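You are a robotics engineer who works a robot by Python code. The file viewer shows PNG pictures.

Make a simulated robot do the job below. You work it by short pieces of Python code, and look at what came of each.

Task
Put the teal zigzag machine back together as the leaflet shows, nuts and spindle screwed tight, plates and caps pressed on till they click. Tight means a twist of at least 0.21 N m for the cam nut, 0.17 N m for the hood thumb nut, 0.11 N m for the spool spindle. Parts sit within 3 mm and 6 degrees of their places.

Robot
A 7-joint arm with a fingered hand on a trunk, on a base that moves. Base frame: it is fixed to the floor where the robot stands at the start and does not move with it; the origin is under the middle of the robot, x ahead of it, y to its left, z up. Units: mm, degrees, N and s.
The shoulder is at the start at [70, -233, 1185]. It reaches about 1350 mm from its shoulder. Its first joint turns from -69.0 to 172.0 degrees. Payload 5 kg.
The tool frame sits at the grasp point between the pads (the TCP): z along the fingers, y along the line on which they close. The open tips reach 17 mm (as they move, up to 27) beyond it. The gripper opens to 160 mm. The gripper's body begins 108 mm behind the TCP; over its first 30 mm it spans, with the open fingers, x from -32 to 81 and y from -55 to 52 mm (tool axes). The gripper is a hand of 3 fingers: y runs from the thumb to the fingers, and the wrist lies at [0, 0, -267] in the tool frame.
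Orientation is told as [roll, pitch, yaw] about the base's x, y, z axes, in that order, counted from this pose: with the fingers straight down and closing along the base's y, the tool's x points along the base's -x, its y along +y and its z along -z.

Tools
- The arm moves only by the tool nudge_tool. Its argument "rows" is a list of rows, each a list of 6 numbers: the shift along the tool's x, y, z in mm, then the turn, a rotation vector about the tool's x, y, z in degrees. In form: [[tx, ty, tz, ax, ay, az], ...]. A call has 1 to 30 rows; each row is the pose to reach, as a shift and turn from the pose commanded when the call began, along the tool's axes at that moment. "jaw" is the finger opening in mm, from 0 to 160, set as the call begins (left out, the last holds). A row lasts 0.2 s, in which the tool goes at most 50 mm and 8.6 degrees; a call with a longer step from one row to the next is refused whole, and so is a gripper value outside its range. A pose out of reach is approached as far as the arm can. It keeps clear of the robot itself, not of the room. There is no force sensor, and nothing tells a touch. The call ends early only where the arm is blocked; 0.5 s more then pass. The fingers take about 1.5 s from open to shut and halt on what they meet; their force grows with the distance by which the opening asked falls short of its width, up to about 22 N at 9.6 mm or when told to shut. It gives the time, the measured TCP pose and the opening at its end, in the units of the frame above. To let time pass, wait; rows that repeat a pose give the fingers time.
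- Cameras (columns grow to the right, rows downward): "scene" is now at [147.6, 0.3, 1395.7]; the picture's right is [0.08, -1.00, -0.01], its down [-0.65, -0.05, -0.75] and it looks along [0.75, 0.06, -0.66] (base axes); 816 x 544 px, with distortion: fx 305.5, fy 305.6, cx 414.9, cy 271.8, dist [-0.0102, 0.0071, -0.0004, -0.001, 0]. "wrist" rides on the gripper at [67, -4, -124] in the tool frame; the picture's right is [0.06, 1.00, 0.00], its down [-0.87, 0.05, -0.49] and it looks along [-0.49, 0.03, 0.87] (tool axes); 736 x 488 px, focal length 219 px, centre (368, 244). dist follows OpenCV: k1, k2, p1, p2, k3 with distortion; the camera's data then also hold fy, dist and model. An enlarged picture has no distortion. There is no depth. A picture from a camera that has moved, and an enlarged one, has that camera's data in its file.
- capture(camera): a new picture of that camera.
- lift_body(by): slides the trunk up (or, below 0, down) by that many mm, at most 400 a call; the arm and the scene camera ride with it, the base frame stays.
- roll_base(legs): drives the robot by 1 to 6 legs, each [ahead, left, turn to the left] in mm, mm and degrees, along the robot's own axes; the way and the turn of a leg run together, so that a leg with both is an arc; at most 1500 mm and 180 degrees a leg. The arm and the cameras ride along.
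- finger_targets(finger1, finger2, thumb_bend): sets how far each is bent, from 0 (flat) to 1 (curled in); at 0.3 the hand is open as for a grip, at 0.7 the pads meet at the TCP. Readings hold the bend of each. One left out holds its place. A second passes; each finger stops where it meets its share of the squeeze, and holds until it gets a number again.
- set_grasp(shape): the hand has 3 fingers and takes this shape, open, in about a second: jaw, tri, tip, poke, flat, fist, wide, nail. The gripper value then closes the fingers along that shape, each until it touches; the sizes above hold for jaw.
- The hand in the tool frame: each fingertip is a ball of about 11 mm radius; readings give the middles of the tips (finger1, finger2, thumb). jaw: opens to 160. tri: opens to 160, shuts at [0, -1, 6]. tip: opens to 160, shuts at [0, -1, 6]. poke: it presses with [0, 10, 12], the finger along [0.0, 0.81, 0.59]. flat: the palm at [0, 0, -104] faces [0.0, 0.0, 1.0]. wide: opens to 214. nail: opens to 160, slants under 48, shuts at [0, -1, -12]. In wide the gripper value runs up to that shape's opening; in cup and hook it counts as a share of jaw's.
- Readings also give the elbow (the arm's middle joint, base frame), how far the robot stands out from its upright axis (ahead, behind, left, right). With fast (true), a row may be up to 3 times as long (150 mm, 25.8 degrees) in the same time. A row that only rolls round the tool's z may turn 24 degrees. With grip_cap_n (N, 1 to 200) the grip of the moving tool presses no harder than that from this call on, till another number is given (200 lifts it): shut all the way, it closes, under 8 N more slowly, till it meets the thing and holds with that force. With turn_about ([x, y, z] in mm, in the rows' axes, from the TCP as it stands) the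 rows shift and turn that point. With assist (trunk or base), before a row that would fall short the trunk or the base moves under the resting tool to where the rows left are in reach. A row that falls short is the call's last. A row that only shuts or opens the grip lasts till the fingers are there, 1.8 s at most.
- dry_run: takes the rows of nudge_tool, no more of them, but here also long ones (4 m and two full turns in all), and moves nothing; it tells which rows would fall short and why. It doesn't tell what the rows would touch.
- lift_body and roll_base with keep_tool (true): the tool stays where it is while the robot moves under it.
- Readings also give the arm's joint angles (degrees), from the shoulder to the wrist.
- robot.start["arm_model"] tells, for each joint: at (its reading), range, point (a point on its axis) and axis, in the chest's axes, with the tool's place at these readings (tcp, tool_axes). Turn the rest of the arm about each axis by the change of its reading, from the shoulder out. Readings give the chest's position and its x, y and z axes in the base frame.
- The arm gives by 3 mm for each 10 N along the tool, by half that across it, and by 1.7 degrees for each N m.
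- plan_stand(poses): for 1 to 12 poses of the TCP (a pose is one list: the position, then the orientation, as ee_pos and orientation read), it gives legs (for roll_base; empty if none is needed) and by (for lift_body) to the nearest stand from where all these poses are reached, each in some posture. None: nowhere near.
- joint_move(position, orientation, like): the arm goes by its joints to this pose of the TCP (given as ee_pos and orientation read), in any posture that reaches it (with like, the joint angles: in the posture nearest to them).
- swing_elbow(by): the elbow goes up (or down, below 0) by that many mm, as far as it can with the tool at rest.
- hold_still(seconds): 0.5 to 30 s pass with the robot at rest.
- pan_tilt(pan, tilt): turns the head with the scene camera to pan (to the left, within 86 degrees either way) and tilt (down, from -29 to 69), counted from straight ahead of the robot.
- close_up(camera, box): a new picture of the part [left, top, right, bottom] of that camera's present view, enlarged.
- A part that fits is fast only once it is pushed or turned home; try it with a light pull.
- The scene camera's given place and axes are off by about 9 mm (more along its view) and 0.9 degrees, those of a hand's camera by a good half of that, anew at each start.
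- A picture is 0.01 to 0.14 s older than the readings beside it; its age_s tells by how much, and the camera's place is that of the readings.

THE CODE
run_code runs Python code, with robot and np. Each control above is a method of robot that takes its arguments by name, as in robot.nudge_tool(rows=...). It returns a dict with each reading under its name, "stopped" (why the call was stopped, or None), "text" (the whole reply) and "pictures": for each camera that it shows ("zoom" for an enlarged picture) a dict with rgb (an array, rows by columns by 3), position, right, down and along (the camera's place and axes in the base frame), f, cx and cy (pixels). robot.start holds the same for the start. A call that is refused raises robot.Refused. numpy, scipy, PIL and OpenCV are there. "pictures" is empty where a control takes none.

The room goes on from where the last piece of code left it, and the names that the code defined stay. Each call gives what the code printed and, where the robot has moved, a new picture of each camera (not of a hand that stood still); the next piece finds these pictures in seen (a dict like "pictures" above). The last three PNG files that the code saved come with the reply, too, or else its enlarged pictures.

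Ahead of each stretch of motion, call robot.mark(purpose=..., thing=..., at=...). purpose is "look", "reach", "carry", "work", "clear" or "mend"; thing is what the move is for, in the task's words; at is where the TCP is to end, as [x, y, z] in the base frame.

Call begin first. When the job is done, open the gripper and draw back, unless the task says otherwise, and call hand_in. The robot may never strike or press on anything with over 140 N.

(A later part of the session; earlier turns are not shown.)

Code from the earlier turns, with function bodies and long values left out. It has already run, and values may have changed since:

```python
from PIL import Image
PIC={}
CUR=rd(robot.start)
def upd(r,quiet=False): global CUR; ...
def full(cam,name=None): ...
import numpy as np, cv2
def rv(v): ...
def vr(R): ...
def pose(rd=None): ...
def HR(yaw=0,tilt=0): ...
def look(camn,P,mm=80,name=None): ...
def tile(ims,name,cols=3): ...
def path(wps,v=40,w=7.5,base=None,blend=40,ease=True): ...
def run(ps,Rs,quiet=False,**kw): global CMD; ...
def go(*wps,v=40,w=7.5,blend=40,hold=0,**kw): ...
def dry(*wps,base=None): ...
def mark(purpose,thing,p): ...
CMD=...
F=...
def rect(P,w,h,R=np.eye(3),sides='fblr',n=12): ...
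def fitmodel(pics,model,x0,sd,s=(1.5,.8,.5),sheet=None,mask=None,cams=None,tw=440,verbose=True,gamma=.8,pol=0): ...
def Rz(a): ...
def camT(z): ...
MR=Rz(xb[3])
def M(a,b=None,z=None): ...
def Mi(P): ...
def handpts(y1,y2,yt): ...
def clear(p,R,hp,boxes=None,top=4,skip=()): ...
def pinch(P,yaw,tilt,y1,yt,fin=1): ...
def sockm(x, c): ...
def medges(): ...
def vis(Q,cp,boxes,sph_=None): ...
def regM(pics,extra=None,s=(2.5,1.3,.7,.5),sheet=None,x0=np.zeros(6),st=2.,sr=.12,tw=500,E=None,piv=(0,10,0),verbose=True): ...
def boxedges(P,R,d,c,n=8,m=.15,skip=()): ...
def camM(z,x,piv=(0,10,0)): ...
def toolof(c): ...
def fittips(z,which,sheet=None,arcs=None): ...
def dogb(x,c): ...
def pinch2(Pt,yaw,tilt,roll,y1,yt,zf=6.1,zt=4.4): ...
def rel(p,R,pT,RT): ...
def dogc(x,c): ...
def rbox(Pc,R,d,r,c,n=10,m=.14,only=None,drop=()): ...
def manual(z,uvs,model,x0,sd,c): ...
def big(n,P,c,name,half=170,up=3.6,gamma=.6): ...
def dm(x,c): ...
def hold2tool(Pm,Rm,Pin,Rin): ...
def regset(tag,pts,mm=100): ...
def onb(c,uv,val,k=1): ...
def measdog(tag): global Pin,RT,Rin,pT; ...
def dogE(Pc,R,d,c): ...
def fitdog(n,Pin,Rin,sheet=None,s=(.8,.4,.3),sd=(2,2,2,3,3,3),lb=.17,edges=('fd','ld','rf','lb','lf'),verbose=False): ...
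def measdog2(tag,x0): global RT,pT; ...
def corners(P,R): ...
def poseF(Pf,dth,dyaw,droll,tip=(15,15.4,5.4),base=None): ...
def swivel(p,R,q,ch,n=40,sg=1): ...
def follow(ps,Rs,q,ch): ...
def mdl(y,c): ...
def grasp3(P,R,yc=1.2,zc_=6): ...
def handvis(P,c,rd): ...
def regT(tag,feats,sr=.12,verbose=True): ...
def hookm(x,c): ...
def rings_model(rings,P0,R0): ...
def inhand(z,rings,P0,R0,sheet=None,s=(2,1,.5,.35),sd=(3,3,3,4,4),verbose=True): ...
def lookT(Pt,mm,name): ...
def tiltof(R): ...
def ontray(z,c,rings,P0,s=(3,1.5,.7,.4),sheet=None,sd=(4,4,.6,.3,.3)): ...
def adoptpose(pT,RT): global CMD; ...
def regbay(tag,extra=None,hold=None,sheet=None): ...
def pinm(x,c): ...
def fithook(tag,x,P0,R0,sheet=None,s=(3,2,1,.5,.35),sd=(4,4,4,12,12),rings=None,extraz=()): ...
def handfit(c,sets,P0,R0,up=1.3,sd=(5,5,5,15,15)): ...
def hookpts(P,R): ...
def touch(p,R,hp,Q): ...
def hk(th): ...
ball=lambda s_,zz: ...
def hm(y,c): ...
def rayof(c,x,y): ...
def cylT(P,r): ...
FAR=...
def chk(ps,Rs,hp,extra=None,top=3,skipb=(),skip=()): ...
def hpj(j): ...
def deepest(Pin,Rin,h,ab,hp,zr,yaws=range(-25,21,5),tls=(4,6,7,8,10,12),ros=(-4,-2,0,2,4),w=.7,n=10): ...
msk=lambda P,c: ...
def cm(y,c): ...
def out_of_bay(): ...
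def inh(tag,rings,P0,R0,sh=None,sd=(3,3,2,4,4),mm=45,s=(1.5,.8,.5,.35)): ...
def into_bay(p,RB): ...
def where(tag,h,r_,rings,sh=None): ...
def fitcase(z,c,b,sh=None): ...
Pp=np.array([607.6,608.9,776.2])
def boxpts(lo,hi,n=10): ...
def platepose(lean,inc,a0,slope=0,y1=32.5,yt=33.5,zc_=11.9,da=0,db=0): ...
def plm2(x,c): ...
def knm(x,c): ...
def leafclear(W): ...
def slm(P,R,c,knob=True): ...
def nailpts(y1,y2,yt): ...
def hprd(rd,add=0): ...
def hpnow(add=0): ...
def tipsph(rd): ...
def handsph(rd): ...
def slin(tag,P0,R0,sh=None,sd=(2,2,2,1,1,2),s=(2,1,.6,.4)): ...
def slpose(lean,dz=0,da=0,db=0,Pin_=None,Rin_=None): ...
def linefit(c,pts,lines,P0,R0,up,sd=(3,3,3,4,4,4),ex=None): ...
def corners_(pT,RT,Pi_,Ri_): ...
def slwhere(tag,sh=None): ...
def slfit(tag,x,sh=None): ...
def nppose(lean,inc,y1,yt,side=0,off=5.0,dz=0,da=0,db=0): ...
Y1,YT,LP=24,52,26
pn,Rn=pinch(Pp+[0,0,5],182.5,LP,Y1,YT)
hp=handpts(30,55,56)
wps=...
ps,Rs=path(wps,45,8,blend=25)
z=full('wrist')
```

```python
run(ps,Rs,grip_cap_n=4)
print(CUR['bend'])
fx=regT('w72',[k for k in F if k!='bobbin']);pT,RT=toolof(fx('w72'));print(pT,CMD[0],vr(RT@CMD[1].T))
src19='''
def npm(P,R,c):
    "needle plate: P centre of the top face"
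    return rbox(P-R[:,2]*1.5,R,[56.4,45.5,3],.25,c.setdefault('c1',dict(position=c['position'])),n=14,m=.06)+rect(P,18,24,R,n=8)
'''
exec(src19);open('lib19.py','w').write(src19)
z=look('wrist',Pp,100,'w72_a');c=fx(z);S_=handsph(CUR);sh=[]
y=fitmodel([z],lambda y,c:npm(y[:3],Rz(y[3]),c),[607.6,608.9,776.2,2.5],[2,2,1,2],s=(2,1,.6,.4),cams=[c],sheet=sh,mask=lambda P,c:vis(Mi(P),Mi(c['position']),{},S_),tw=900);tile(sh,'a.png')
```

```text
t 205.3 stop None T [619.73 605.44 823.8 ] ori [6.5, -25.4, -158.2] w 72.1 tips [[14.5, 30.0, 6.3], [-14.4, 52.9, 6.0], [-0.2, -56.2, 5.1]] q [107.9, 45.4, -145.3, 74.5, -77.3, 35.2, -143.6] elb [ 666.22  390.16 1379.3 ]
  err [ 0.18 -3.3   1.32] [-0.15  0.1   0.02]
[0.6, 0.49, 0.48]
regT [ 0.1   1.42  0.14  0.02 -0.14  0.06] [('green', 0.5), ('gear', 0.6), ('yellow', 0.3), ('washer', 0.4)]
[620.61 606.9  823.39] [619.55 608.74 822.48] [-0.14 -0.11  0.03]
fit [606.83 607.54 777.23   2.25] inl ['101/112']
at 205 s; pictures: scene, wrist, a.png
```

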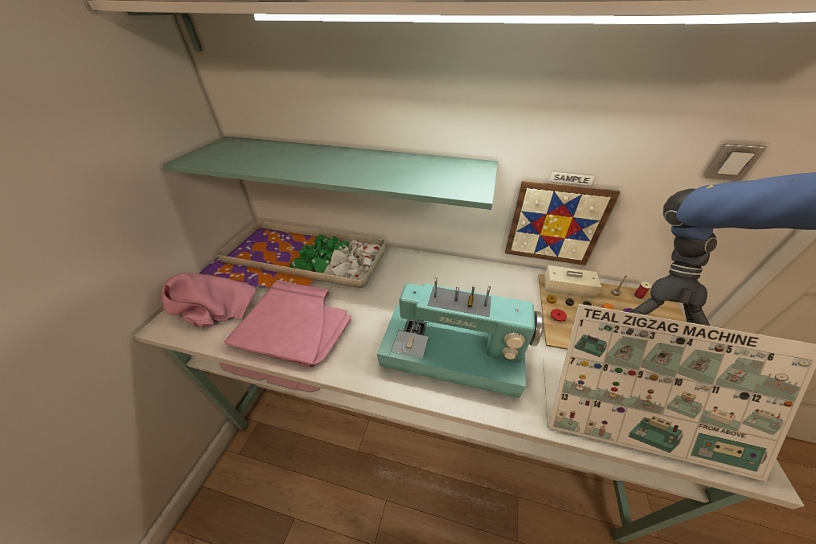

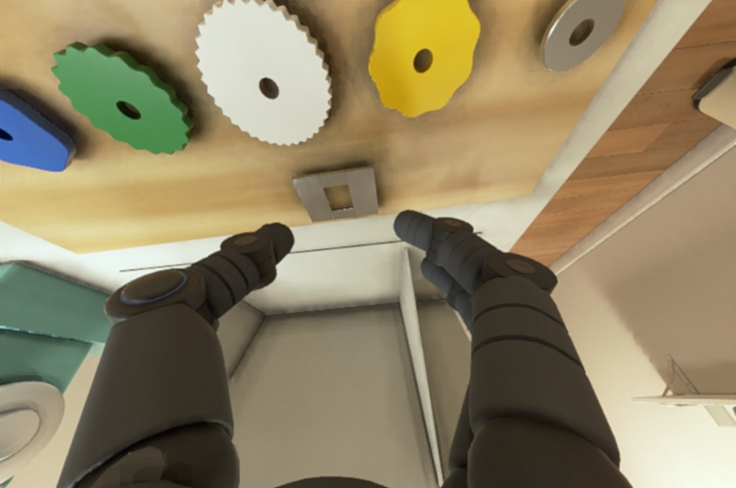

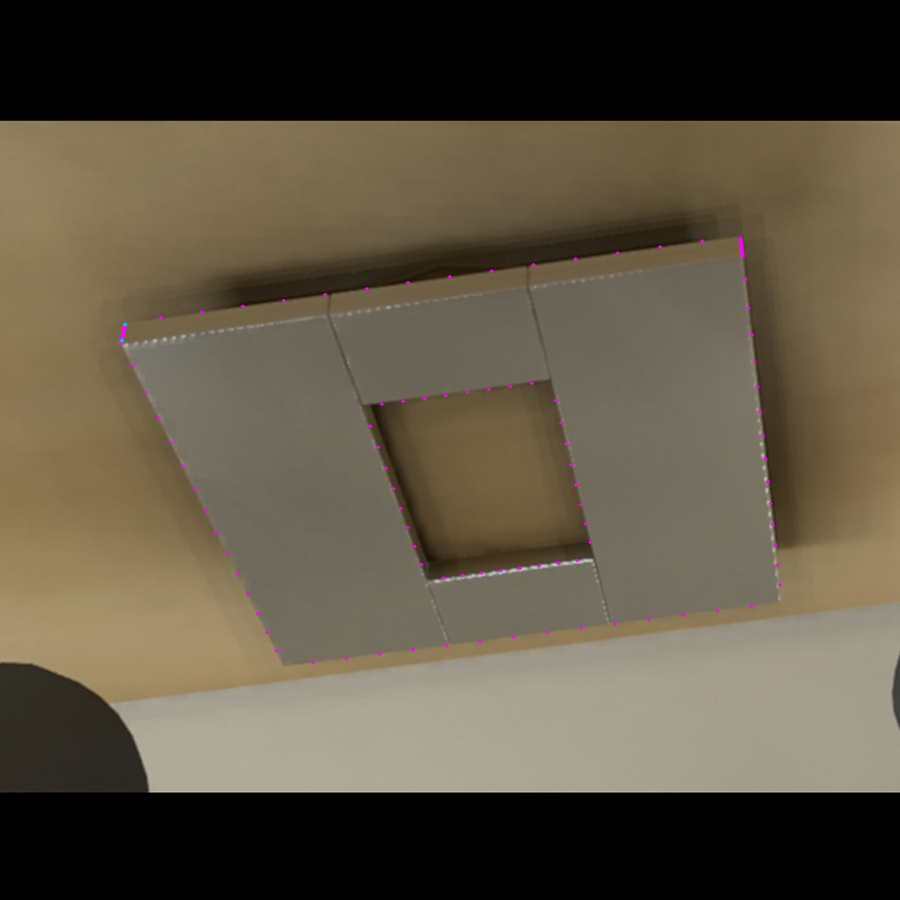

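```python
adoptpose(pT,RT);Pp=np.array([606.9,607.8,776.7]);ynp=2.3
pn,Rn=pinch(np.r_[Pp[:2],781.2],180+ynp,LP,22.5,52.5)
mark('reach','needle plate',pn);go((pn+[0,1,12],Rn),(pn,Rn),v=10,blend=5)
def npin(tag,P0,R0,sh=None,sd=(2,2,2,1,1,2),s=(2,1,.6,.4)):
    z=lookT(P0,100,tag);c=camT(z);S=tipsph(z['rd'])
    y=fitmodel([z],lambda y,c:npm(P0+R0@y[:3],R0@rv(y[3:]),c),np.zeros(6),sd,s=s,cams=[c],sheet=sh,mask=lambda P,c:vis(P,c['position'],{},S),tw=800,verbose=False)
    P,R=P0+R0@y[:3],R0@rv(y[3:]);tp=np.array(CUR['fingertips']);tp[0,0]=15;tp[2,0]=0
    print(tag,'in hand',P,vr(Rnp0.T@R),'f1',R.T@(tp[0]-P),'thumb',R.T@(tp[2]-P));return P,R
Rnp0=Rn.T@Rz(ynp+180);sh=[];Pin,Rin=npin('w73_a',Rn.T@(Pp-pn),Rnp0,sh,sd=(2,2,2,.3,.3,1),s=(3,2,1,.6,.4));tile(sh,'a.png')
```

```text
t 206.6 stop None T [617.71 601.4  793.2 ] ori [6.4, -25.3, -158.6] w 71.6 tips [[14.5, 30.0, 6.3], [-14.4, 52.9, 6.0], [0.4, -55.1, 4.8]] q [105.2, 45.6, -144.4, 74.2, -75.2, 34.2, -142.1] elb [ 669.54  389.64 1360.7 ]
  err [-2.07 -0.06  2.56] [-0.04  0.28 -0.11]
w73_a in hand [  9.75 -14.08  10.68] [-0.06 -0.08  0.05] f1 [-44.14   0.82   6.41] thumb [42.26 -0.85  5.05]
at 207 s; pictures: scene, wrist, a.png
```

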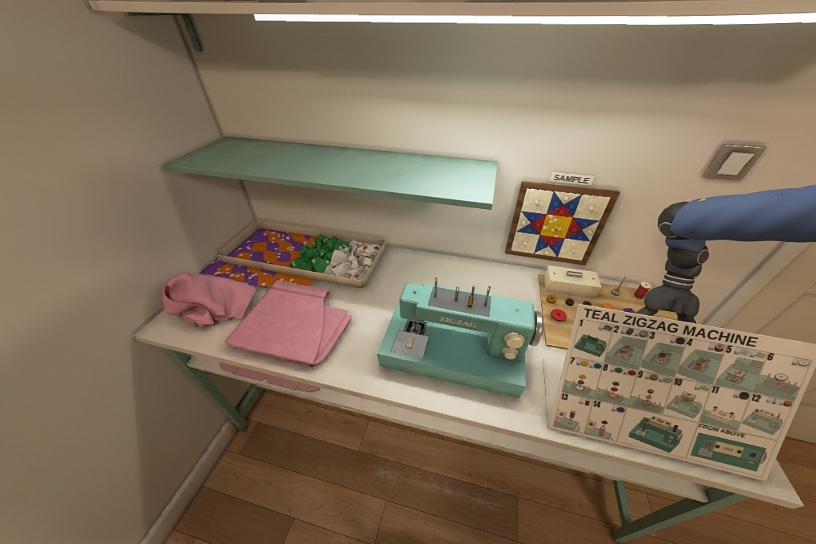

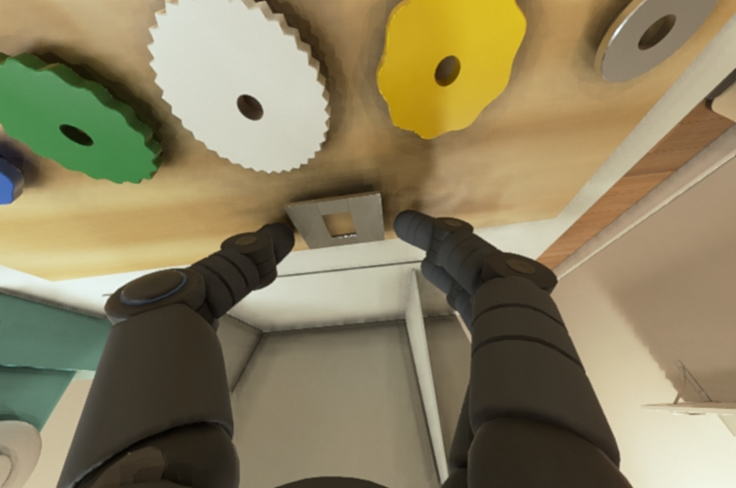

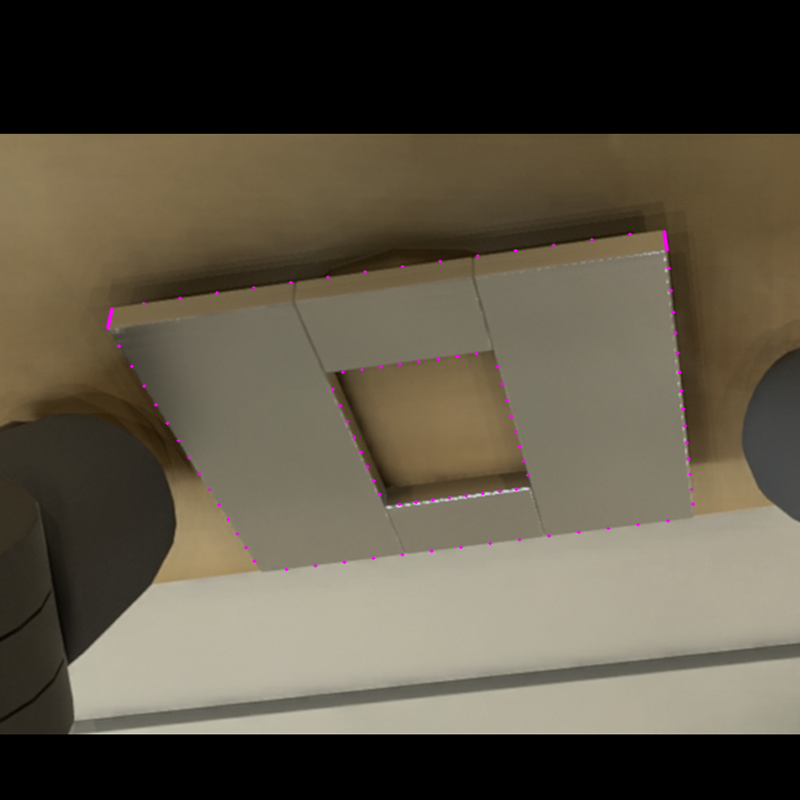

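```python
o=np.r_[Pp[:2],781.5];Q=rv([0,1.7,0]);pn2=o+Q@(pn-o)+[0,0,.1];Rn2=Q@Rn
mark('reach','needle plate',pn2);go((pn2,Rn2),hold=1)
sh=[];Pin,Rin=npin('w74_a',Rn2.T@(Pp-pn2),Rn2.T@Rz(ynp+180),sh,sd=(2,2,2,.3,.3,1),s=(3,2,1,.6,.4))
upd(robot.finger_targets(finger1=.72,thumb_bend=.6));print(CUR['bend'])
Pin,Rin=npin('w75_a',Pin,Rin,sh,sd=(2,2,2,2,2,2),s=(3,2,1,.6,.4));tile(sh,'a.png')
```

```text
t 207.5 stop None T [619.25 601.98 791.6 ] ori [4.9, -25.4, -157.8] w 74.1 tips [[14.5, 30.0, 6.3], [-14.4, 52.9, 6.0], [-0.3, -57.6, 5.8]] q [105.2, 46.3, -144.1, 74.2, -74.6, 34.7, -142.9] elb [ 673.77  386.22 1357.8 ]
  err [-0.8   0.52  1.25] [ 0.09 -0.07  0.05]
w74_a in hand [  9.19 -14.03  10.22] [0.21 1.39 0.01] f1 [-44.34   0.52   4.62] thumb [44.52 -1.07  4.37]
t 208.8 stop None T [618.99 602.14 791.3 ] ori [5.1, -25.3, -158.0] w 60.1 tips [[14.5, 30.0, 6.3], [-14.4, 52.9, 6.0], [-0.4, -43.5, 5.1]] q [105.1, 46.2, -144.1, 74.1, -74.7, 34.6, -142.7] elb [ 670.41  389.34 1359.9 ]
[0.6, 0.49, 0.54]
w75_a in hand [ 10.07 -12.43   7.35] [-0.97  0.63  1.06] f1 [-42.52   2.99   2.9 ] thumb [32.49  2.07  3.43]
at 209 s; pictures: scene, wrist, a.png
```

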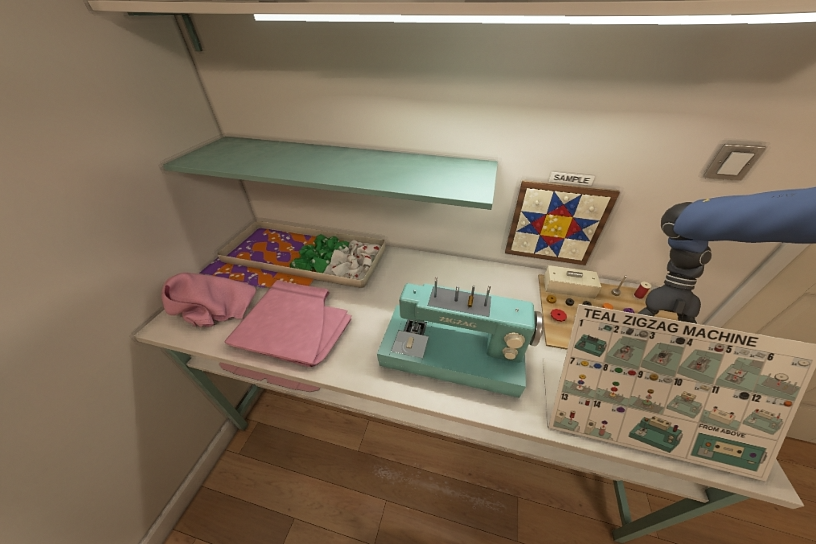

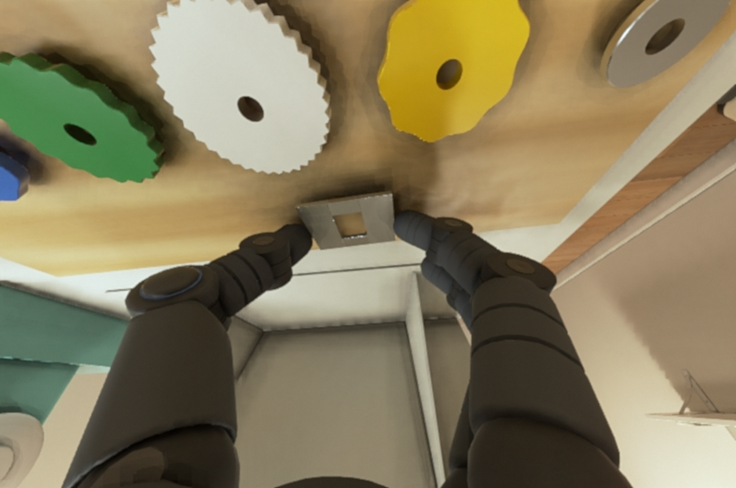

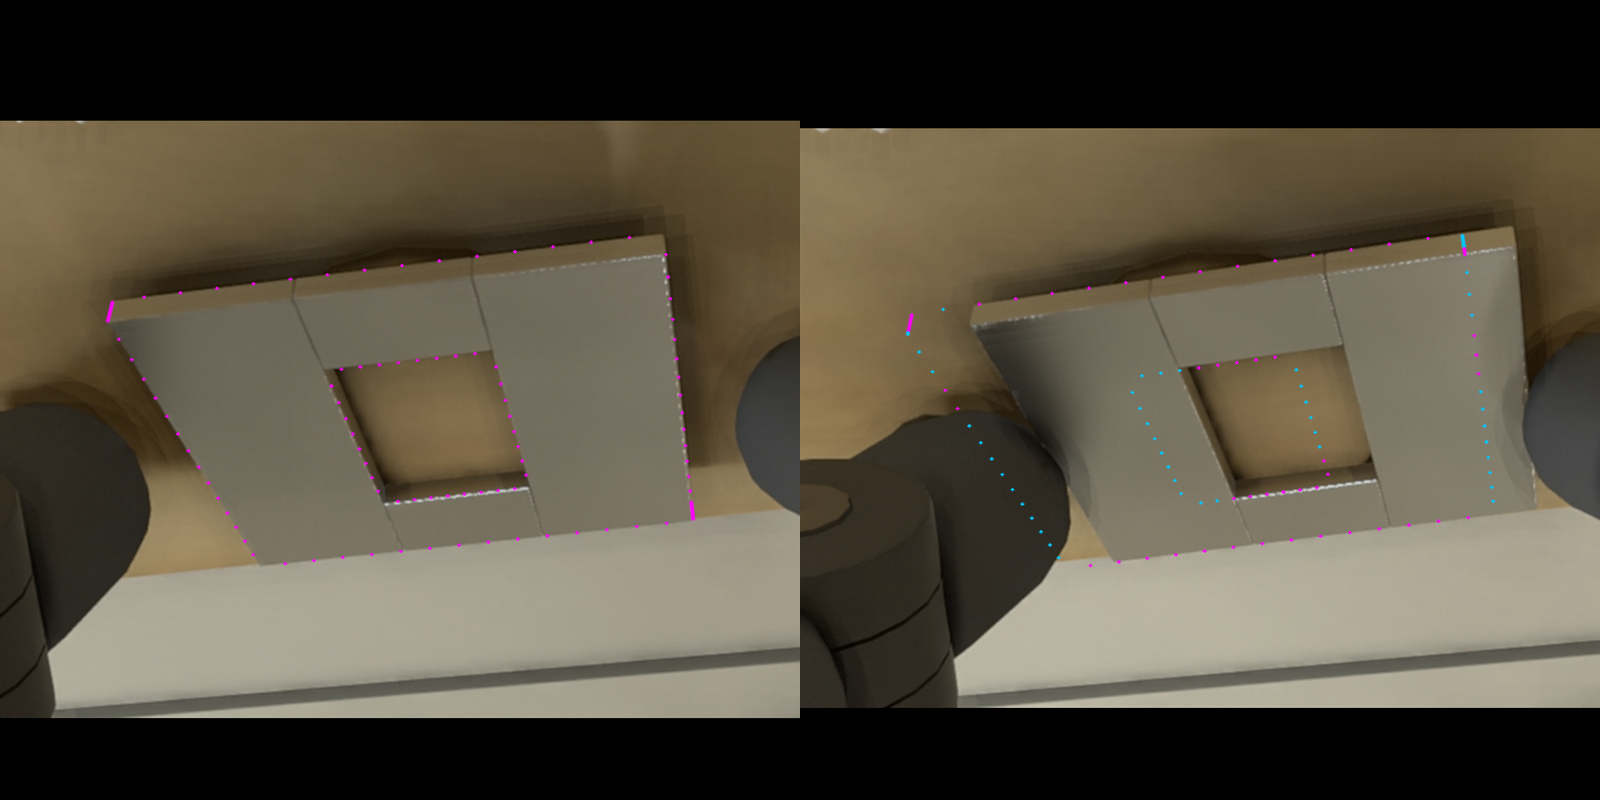

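```python
R_=Rn2.T@Rz(ynp+180);P_=np.array([9.19,-14.03,10.22])+R_@np.array([-7,0,0]);sh=[]
Pin,Rin=npin('w75_a',P_,R_,sh,sd=(2,2,2,1,1,2),s=(3,2,1,.6,.4))
mark('carry','needle plate',M((0,23,15)));go((pn2+[0,0,9],Rn2),v=4,hold=2);print(CUR['bend'])
Pin,Rin=npin('w76_a',Pin,Rin,sh,sd=(2,2,2,4,3,2),s=(3,2,1,.6,.4));tile(sh,'a.png')
```

```text
w75_a in hand [10.17 -6.99  9.99] [0.22 1.19 1.63] f1 [-37.21   1.36   4.39] thumb [37.79 -0.3   5.65]
t 210.1 stop None T [618.2  600.28 798.9 ] ori [5.0, -25.3, -157.9] w 56.9 tips [[14.5, 30.0, 6.3], [-14.4, 52.9, 6.0], [0.1, -40.1, 5.5]] q [106.0, 46.4, -144.1, 74.6, -75.3, 34.7, -142.9] elb [ 671.96  388.04 1362.9 ]
  err [-1.85 -1.18 -0.45] [ 0.17 -0.17 -0.01]
[0.6, 0.49, 0.56]
w76_a in hand [11.14 -5.31 10.1 ] [2.13 4.18 4.51] f1 [-35.41   3.75   2.83] thumb [35.97 -0.59  7.82]
at 210 s; pictures: scene, wrist, a.png
```

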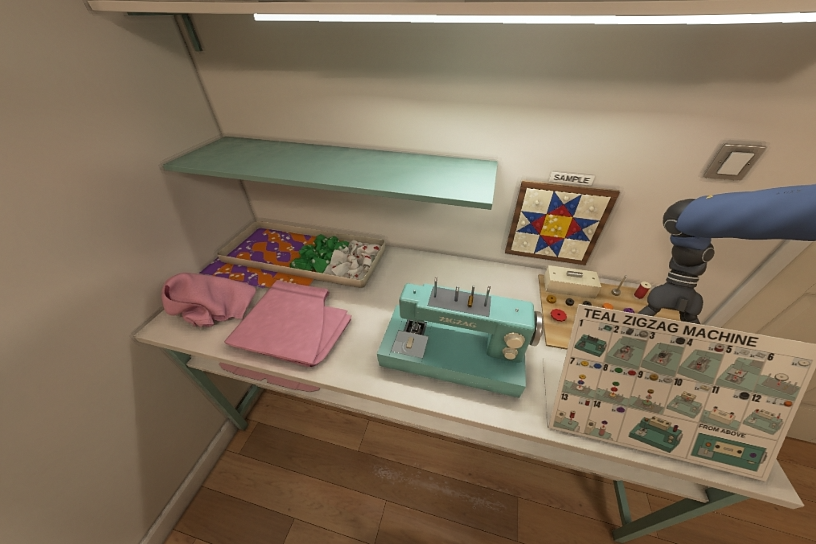

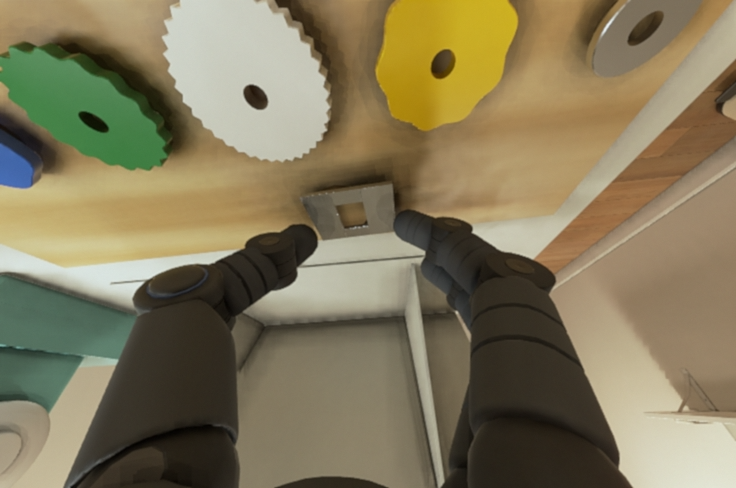

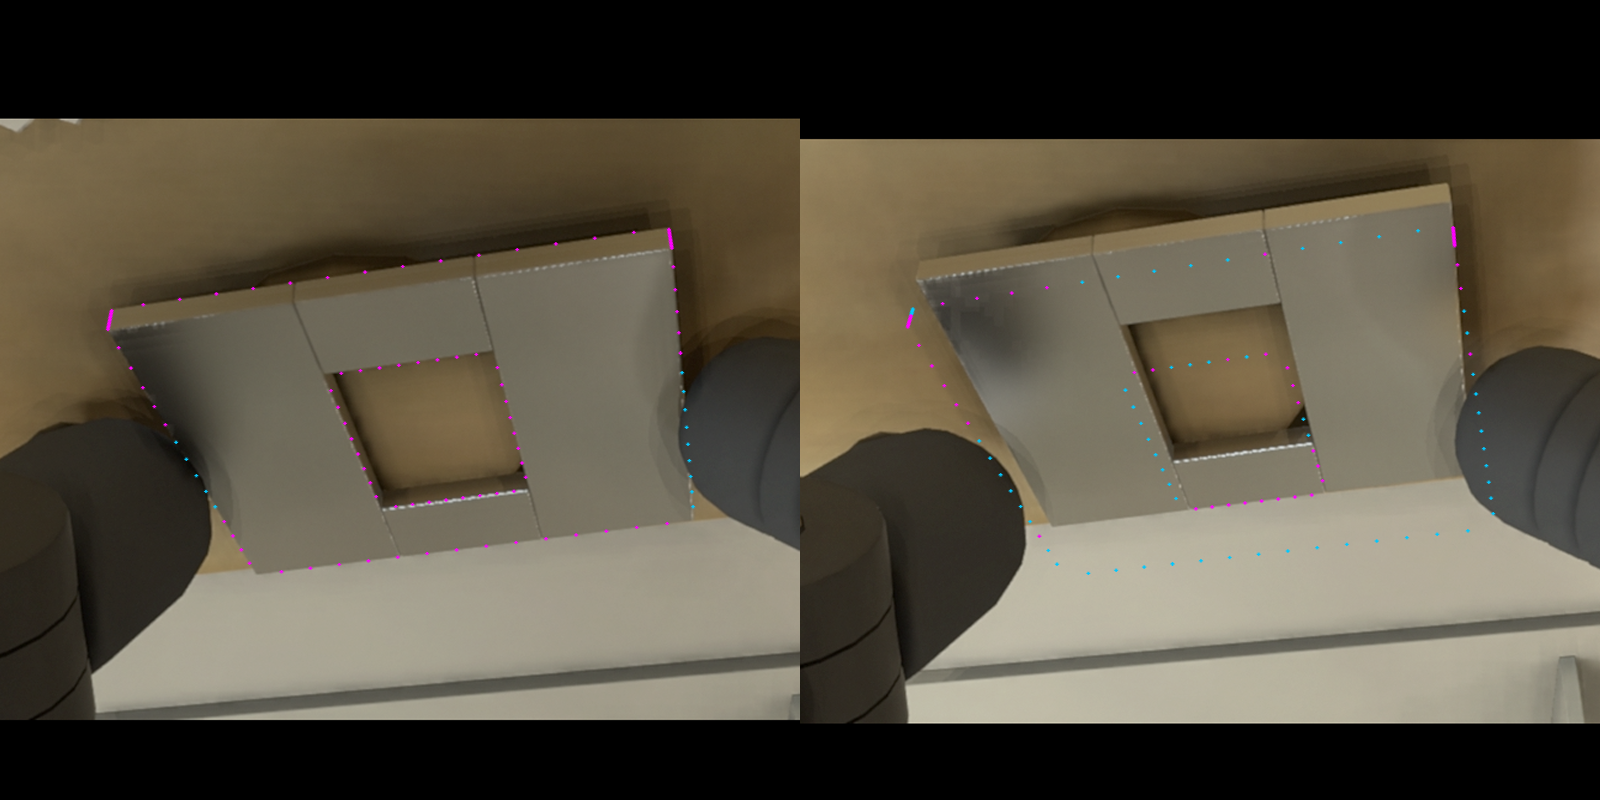

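```python
fx=regT('w76',[k for k in F if k!='bobbin']);pT,RT=toolof(fx('w76'));print(pT,CMD[0])
z=PIC['w76_a'];c=fx(z);S_=handsph(CUR);sh=[]
y=fitmodel([z],lambda y,c:npm(y[:3],Rz(y[3]),c),[614.5,607.8,776.9,4],[3,3,.5,3],s=(4,2,1,.6,.4),cams=[c],sheet=sh,mask=lambda P,c:vis(Mi(P),Mi(c['position']),{},S_),tw=900);tile(sh,'a.png')
for lean in(45,47):
    for y1 in(12,16,20):
      for side in(-2,0):
        yt=74.5-y1;hp=handpts(y1,53,yt);hp[0][:,3]-=.4;p,R,Pc,Rp=nppose(lean,19,y1,yt,side);print(lean,y1,side,[c for c in clear(p,R,hp,top=8) if c[2] in('head','arm','bars','clamp','foot') or c[1] in('cam','thm','f1m')][:3])
```

```text
regT [-0.36  1.87 -0.22  0.03 -0.19  0.17] [('green', 0.6), ('gear', 0.5), ('yellow', 0.4), ('washer', 0.4)]
[618.98 601.72 800.15] [620.05 601.46 799.35]
fit [614.91 607.16 777.6    3.75] inl ['99/108']
45 12 -2 [(5.5, 'thp', 'head'), (5.8, 'thm', 'head'), (13.8, 'f2p', 'head')]
45 12 0 [(3.5, 'thm', 'head'), (3.5, 'thp', 'head'), (15.4, 'f1m', 'bedL')]
45 16 -2 [(6.6, 'thp', 'arm'), (8.4, 'thm', 'head'), (11.0, 'f2p', 'head')]
45 16 0 [(5.4, 'thp', 'arm'), (5.9, 'thm', 'head'), (14.1, 'f2p', 'head')]
45 20 -2 [(7.4, 'thp', 'arm'), (7.9, 'f2p', 'head'), (11.1, 'thm', 'head')]
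45 20 0 [(6.1, 'thp', 'arm'), (8.6, 'thm', 'head'), (11.2, 'f2p', 'head')]
47 12 -2 [(7.5, 'thp', 'head'), (7.7, 'thm', 'head'), (15.8, 'f2p', 'head')]
47 12 0 [(5.4, 'thm', 'head'), (5.4, 'thp', 'head'), (15.1, 'f1m', 'bedL')]
47 16 -2 [(9.6, 'thp', 'head'), (10.1, 'thm', 'head'), (12.7, 'f2p', 'head')]
47 16 0 [(7.7, 'thm', 'head'), (7.7, 'thp', 'head'), (15.6, 'f1m', 'bedL')]
47 20 -2 [(9.7, 'f2p', 'head'), (10.4, 'thp', 'arm'), (12.8, 'thm', 'bedR')]
47 20 0 [(9.1, 'thp', 'arm'), (10.3, 'thm', 'head'), (12.7, 'f2p', 'head')]
at 210 s; pictures: a.png
```

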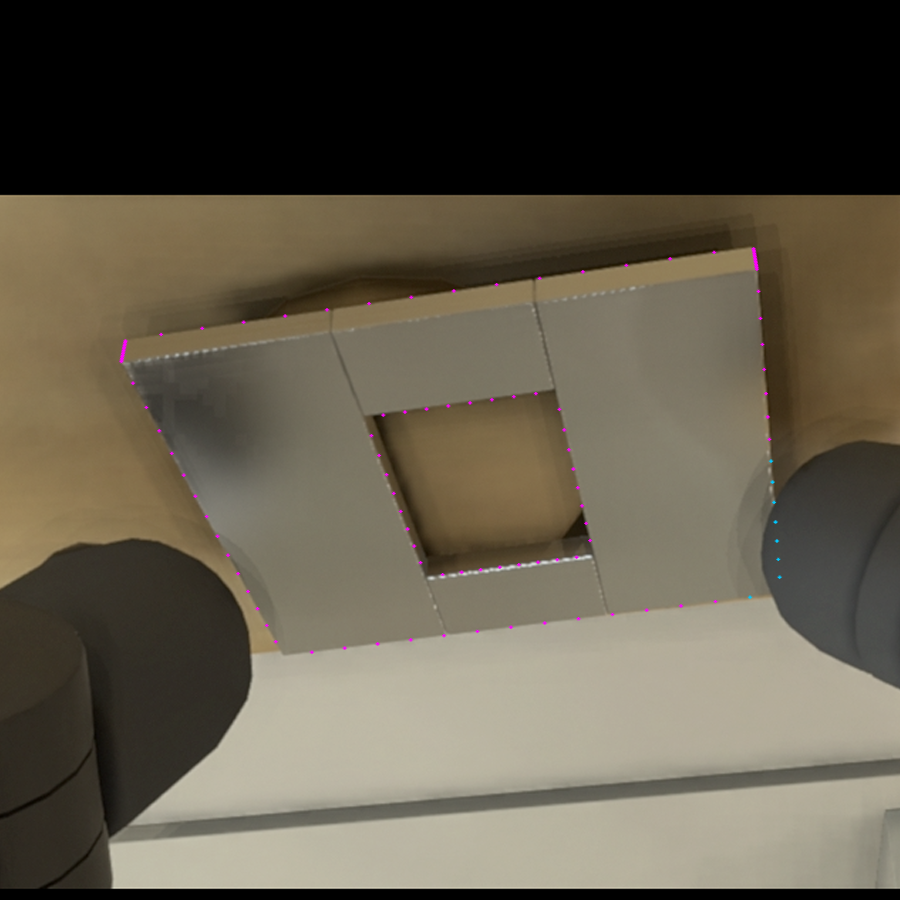

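```python
adoptpose(pT,RT);Pp=np.array([614.9,607.2,777.3]);ynp=3.75
mark('mend','needle plate',pn)
upd(robot.finger_targets(finger1=.675,thumb_bend=.43));print(CUR['bend'])
pn,Rn=pinch(np.r_[Pp[:2],781.9],180+ynp,LP+1,14,60.5);Q=rv([0,.5,0]);o=np.r_[Pp[:2],781.9];pn=o+Q@(pn-o);Rn=Q@Rn
go((pn+[0,0,10],Rn),v=5,hold=2);print(CUR['bend'])
Image.fromarray(np.zeros((8,8,3),np.uint8)).save('a.png')
```

```text
t 211.4 stop None T [618.2  600.28 798.8 ] ori [5.0, -25.3, -157.9] w 67.1 tips [[15.7, 25.6, 6.5], [-14.4, 52.9, 6.0], [-0.2, -55.7, 4.4]] q [106.0, 46.4, -144.1, 74.6, -75.3, 34.7, -142.9] elb [ 671.96  388.04 1362.9 ]
[0.63, 0.49, 0.48]
t 213.0 stop None T [636.82 599.62 799.5 ] ori [6.5, -26.5, -157.0] w 69.5 tips [[15.3, 16.8, 6.4], [-14.4, 52.9, 6.0], [0.3, -66.7, 4.8]] q [105.7, 45.3, -146.0, 72.6, -76.7, 35.4, -146.4] elb [ 667.14  392.41 1365.2 ]
  err [ 0.68 -0.99 -2.91] [-0.26  0.11  0.07]
[0.67, 0.49, 0.45]
at 213 s; pictures: scene, wrist, a.png
```

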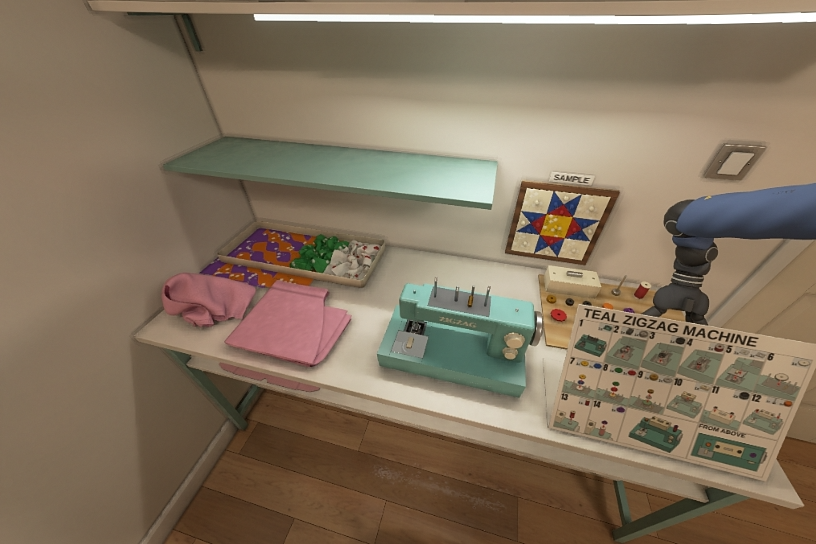

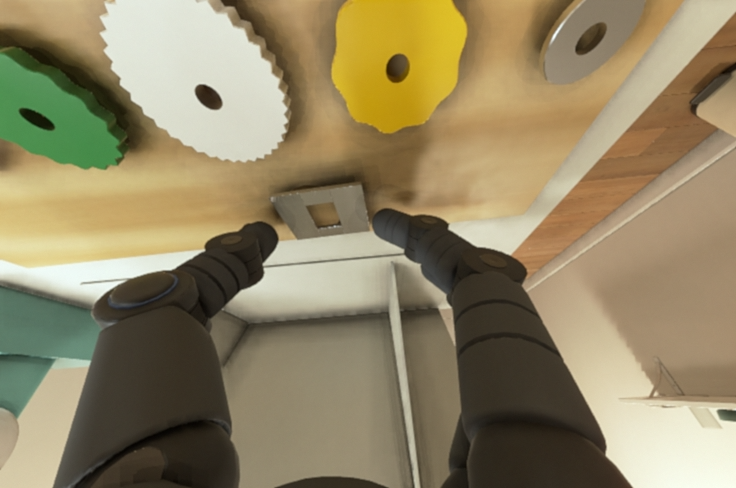

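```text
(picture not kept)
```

```python
Rnp0=Rn.T@Rz(ynp+180);sh=[];Pin,Rin=npin('w77_a',Rn.T@(Pp-pn-[0,0,8]),Rnp0,sh,sd=(3,3,3,.3,.3,1),s=(4,2,1,.6,.4))
tp=np.array(CUR['fingertips']);f1=Rin.T@(np.array([15,tp[0][1],6.3])-Pin);thc=Rin.T@(np.array([0,-58.5,4.6])-Pin);print(f1,thc)
d=np.array([-38.7,0,4.6])-f1;d[1]=-(f1[1]+thc[1])/2
pn=CMD[0]+CMD[1]@Rin@d;print(d);mark('mend','needle plate',pn);go((pn+[0,0,3],Rn),(pn,Rn),v=4,blend=2,grip_cap_n=6)
Pin,Rin=npin('w78_a',Pin-Rin@d,Rin,sh,sd=(2,2,2,.3,.3,1),s=(2,1,.6,.4));tile(sh,'a.png')
```

```text
w77_a in hand [ 12.84 -25.3   17.61] [-0.22 -0.32 -0.35] f1 [-41.45  -0.34  13.59] thumb [43.4  -1.18 12.59]
[-41.44  -0.38  13.68] [35.35  0.03 13.66]
[ 2.74  0.18 -9.08]
t 214.3 stop None T [632.77 599.53 793.3 ] ori [6.6, -26.5, -157.0] w 70.2 tips [[15.3, 16.8, 6.4], [-15.4, 54.3, 5.4], [0.0, -67.1, 5.4]] q [105.0, 45.2, -145.6, 72.5, -76.2, 35.2, -145.8] elb [ 660.46  390.53 1359.5 ]
  err [-0.59 -0.78 -0.05] [-0.28  0.02  0.12]
w78_a in hand [ 10.26 -21.19  10.26] [-0.32 -0.26 -0.2 ] f1 [-38.09   0.2    5.42] thumb [47.13 -0.65  3.93]
at 214 s; pictures: scene, wrist, a.png
```

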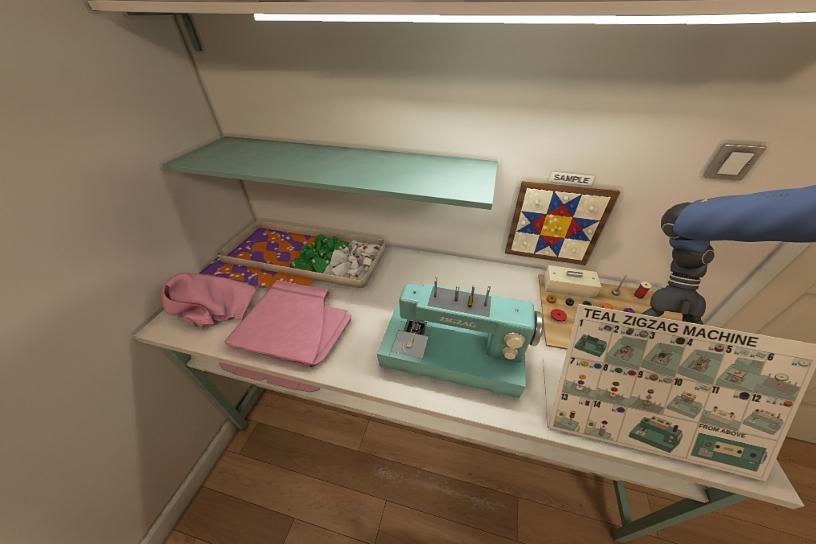

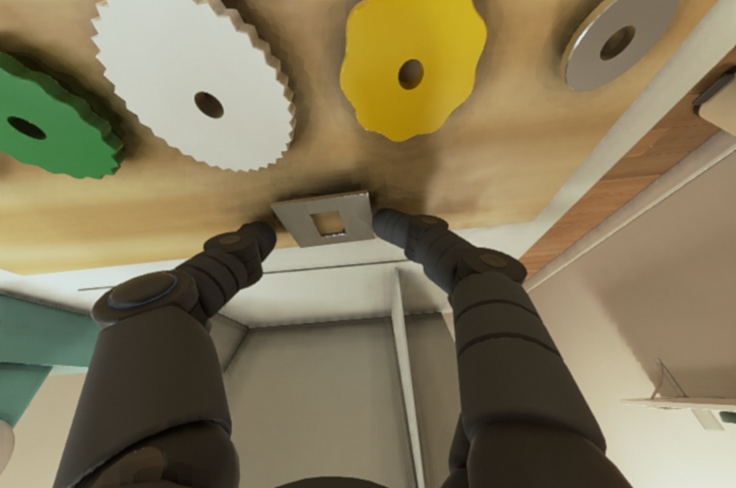

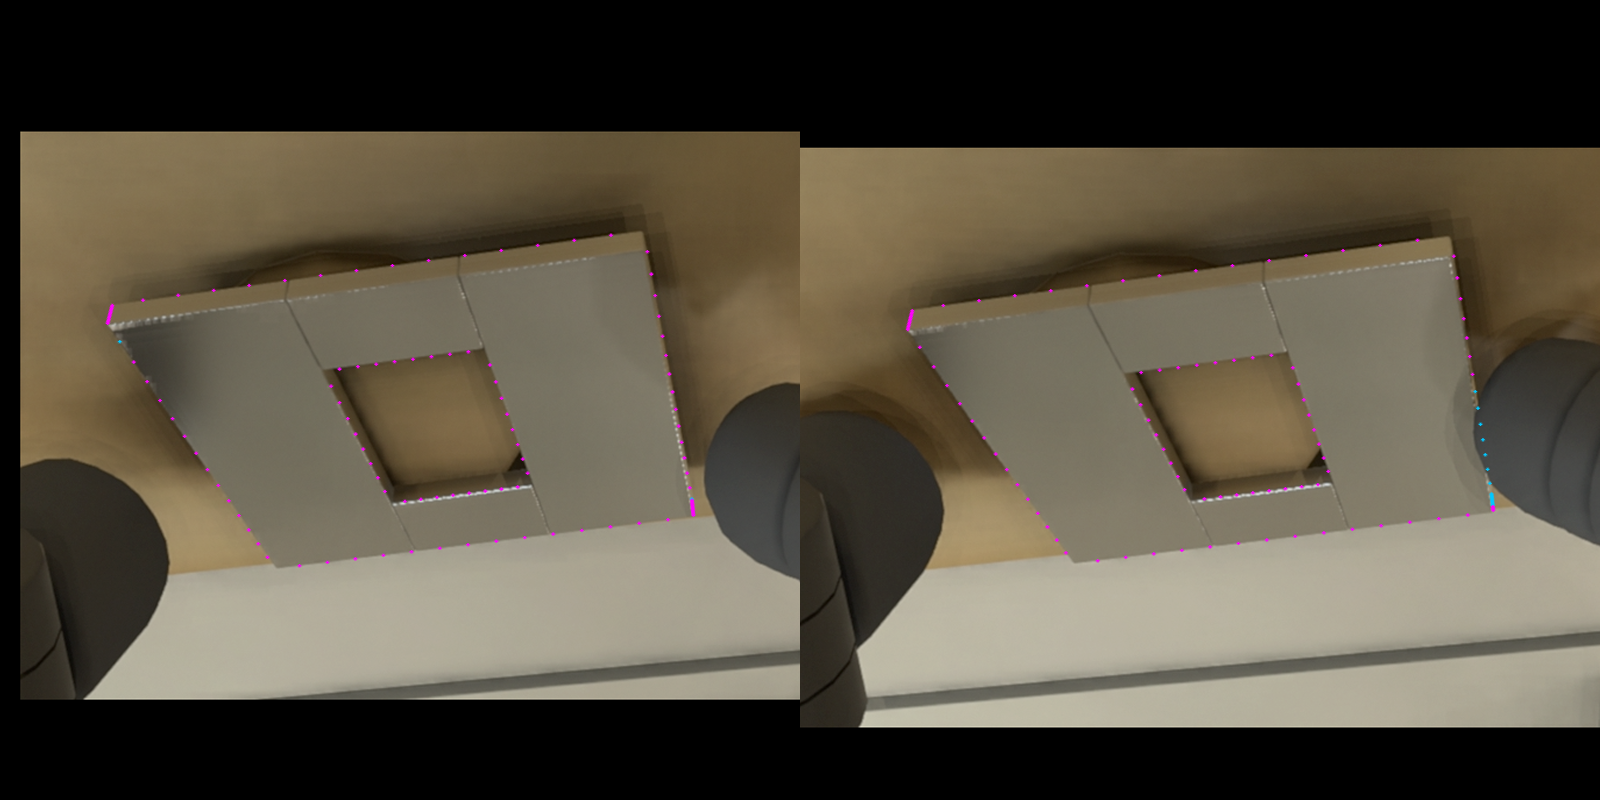

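```python
upd(robot.finger_targets(thumb_bend=.457))
o=pn+Rn@np.array([0,-61,4.6]);Q=rv([0,.35,0]);pn=o+Q@(pn-o)+[0,0,-.6];Rn=Q@Rn
go((pn,Rn),hold=0)
sh=[];Pin,Rin=npin('w79_a',Pin,Rin,sh,sd=(2,2,2,.3,.5,1),s=(2,1,.6,.4))
upd(robot.finger_targets(thumb_bend=.56));print(CUR['bend']);go((pn,Rn),hold=3);print(CUR['bend'])
Pin,Rin=npin('w80_a',Pin,Rin,sh,sd=(2,2,2,1,2,2),s=(3,2,1,.6,.4));tile(sh,'a.png')
```

```text
t 215.2 stop None T [632.85 599.48 793.2 ] ori [6.5, -26.5, -157.0] w 64.3 tips [[15.3, 16.8, 6.4], [-15.4, 54.3, 5.4], [0.0, -62.6, 5.0]] q [105.0, 45.2, -145.6, 72.5, -76.2, 35.2, -145.8] elb [ 660.46  390.53 1359.5 ]
t 215.8 stop None T [632.77 599.53 792.8 ] ori [5.6, -26.4, -156.7] w 64.8 tips [[15.3, 16.8, 6.4], [-15.4, 54.3, 5.4], [0.0, -62.6, 5.0]] q [105.0, 45.6, -145.4, 72.7, -75.8, 35.2, -146.0] elb [ 670.2  389.  1360.2]
  err [-0.65 -0.78  0.42] [-0.04  0.54 -0.03]
w79_a in hand [  9.98 -21.02  10.28] [ 0.08  0.24 -0.4 ] f1 [-38.02  -0.18   4.97] thumb [42.79 -0.2   5.03]
t 216.9 stop None T [633.4  599.61 792.7 ] ori [5.7, -26.2, -156.7] w 56.9 tips [[15.3, 18.1, 6.5], [-15.4, 54.3, 5.4], [-0.4, -51.7, 4.8]] q [105.1, 45.6, -145.4, 72.7, -75.8, 35.2, -146.0] elb [ 665.89  390.01 1357.2 ]
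[0.66, 0.48, 0.5]
t 217.8 stop None T [633.57 599.51 792.5 ] ori [5.7, -26.3, -156.5] w 56.8 tips [[15.3, 18.1, 6.5], [-15.4, 54.3, 5.4], [-0.4, -51.7, 4.8]] q [105.0, 45.6, -145.4, 72.6, -75.8, 35.2, -146.0] elb [ 669.06  390.76 1358.9 ]
  err [ 0.15 -0.8   0.12] [0.04 0.44 0.22]
[0.66, 0.48, 0.5]
w80_a in hand [  9.74 -20.21  10.36] [-0.12  0.67  1.31] f1 [-38.58   0.83   4.6 ] thumb [32.81  0.06  6.42]
at 218 s; pictures: scene, wrist, a.png
```

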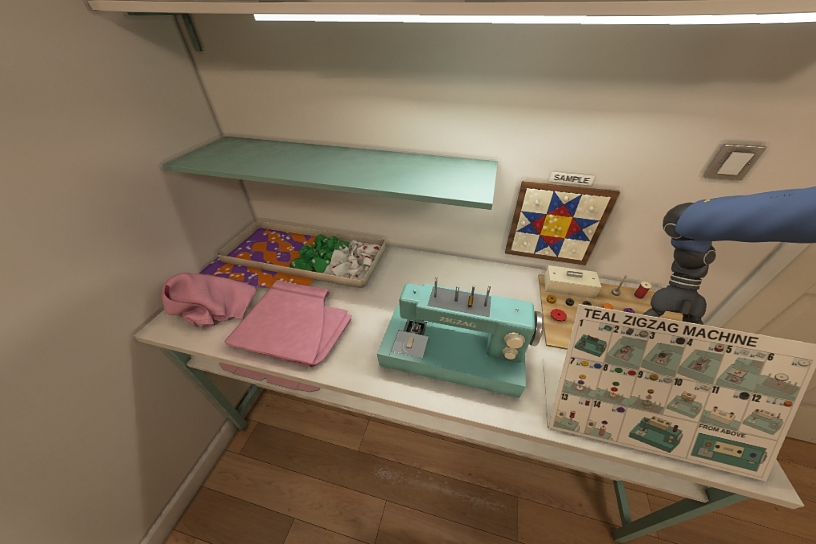

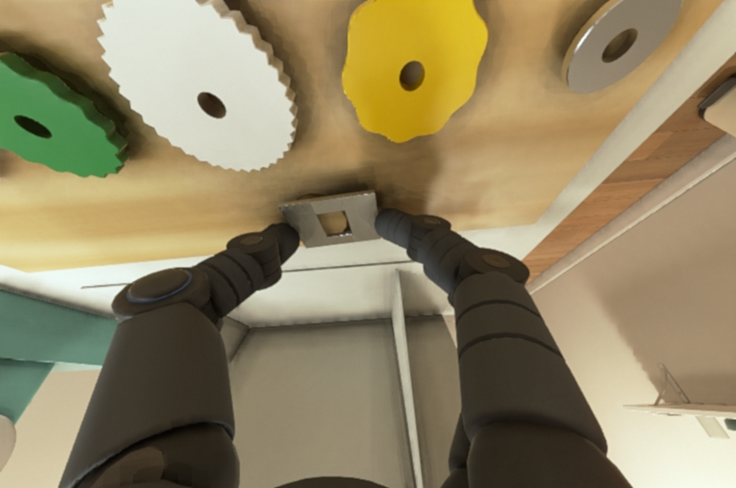

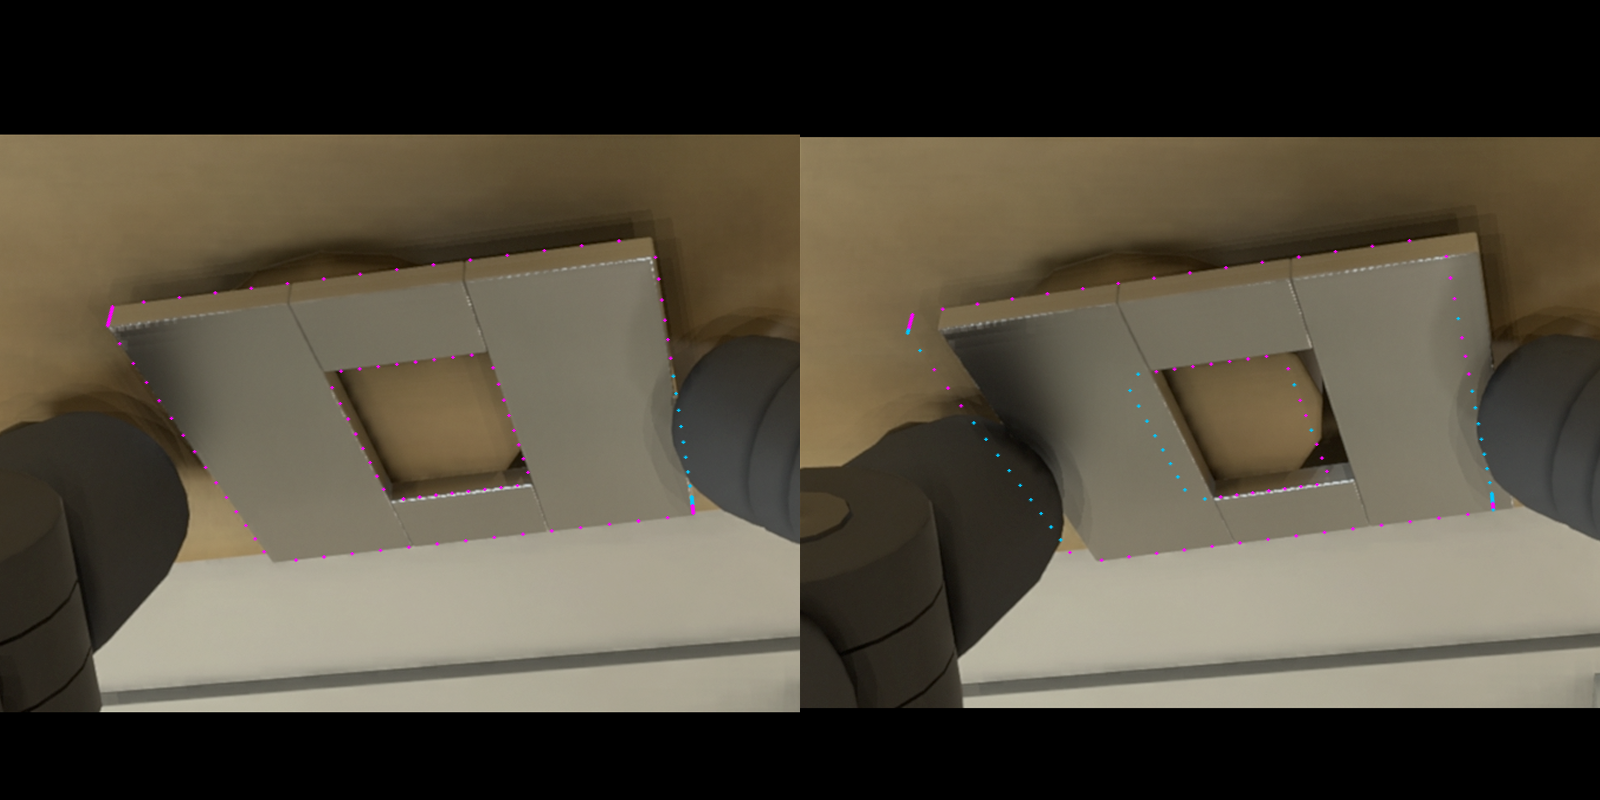

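```python
sh=[];Pin,Rin=npin('w80_a',Pin+Rin@np.array([-3,0,0]),Rin,sh,sd=(2,2,2,1,2,2),s=(2,1,.6,.4))
mark('carry','needle plate',M((0,23,15)));go((pn+[0,0,7],Rn),v=3.5,hold=2)
Pin,Rin=npin('w81_a',Pin,Rin,sh,sd=(2,2,2,4,3,2),s=(3,2,1,.6,.4));tile(sh,'a.png')
```

```text
w80_a in hand [ 10.29 -17.15  10.64] [-0.   -0.22  0.4 ] f1 [-35.4    0.06   5.36] thumb [36.01  0.42  6.07]
t 219.3 stop None T [633.84 598.99 799.1 ] ori [5.7, -26.3, -156.6] w 50.1 tips [[15.1, 16.2, 5.9], [-15.4, 54.3, 5.4], [-0.4, -47.1, 5.9]] q [105.8, 45.8, -145.5, 73.1, -76.4, 35.2, -146.1] elb [ 668.68  388.06 1361.8 ]
  err [ 0.42 -1.32 -0.28] [0.04 0.44 0.12]
w81_a in hand [ 10.13 -16.51  10.8 ] [-0.36  2.67  2.81] f1 [-33.18   0.5    4.03] thumb [31.79  0.01  7.19]
at 219 s; pictures: scene, wrist, a.png
```

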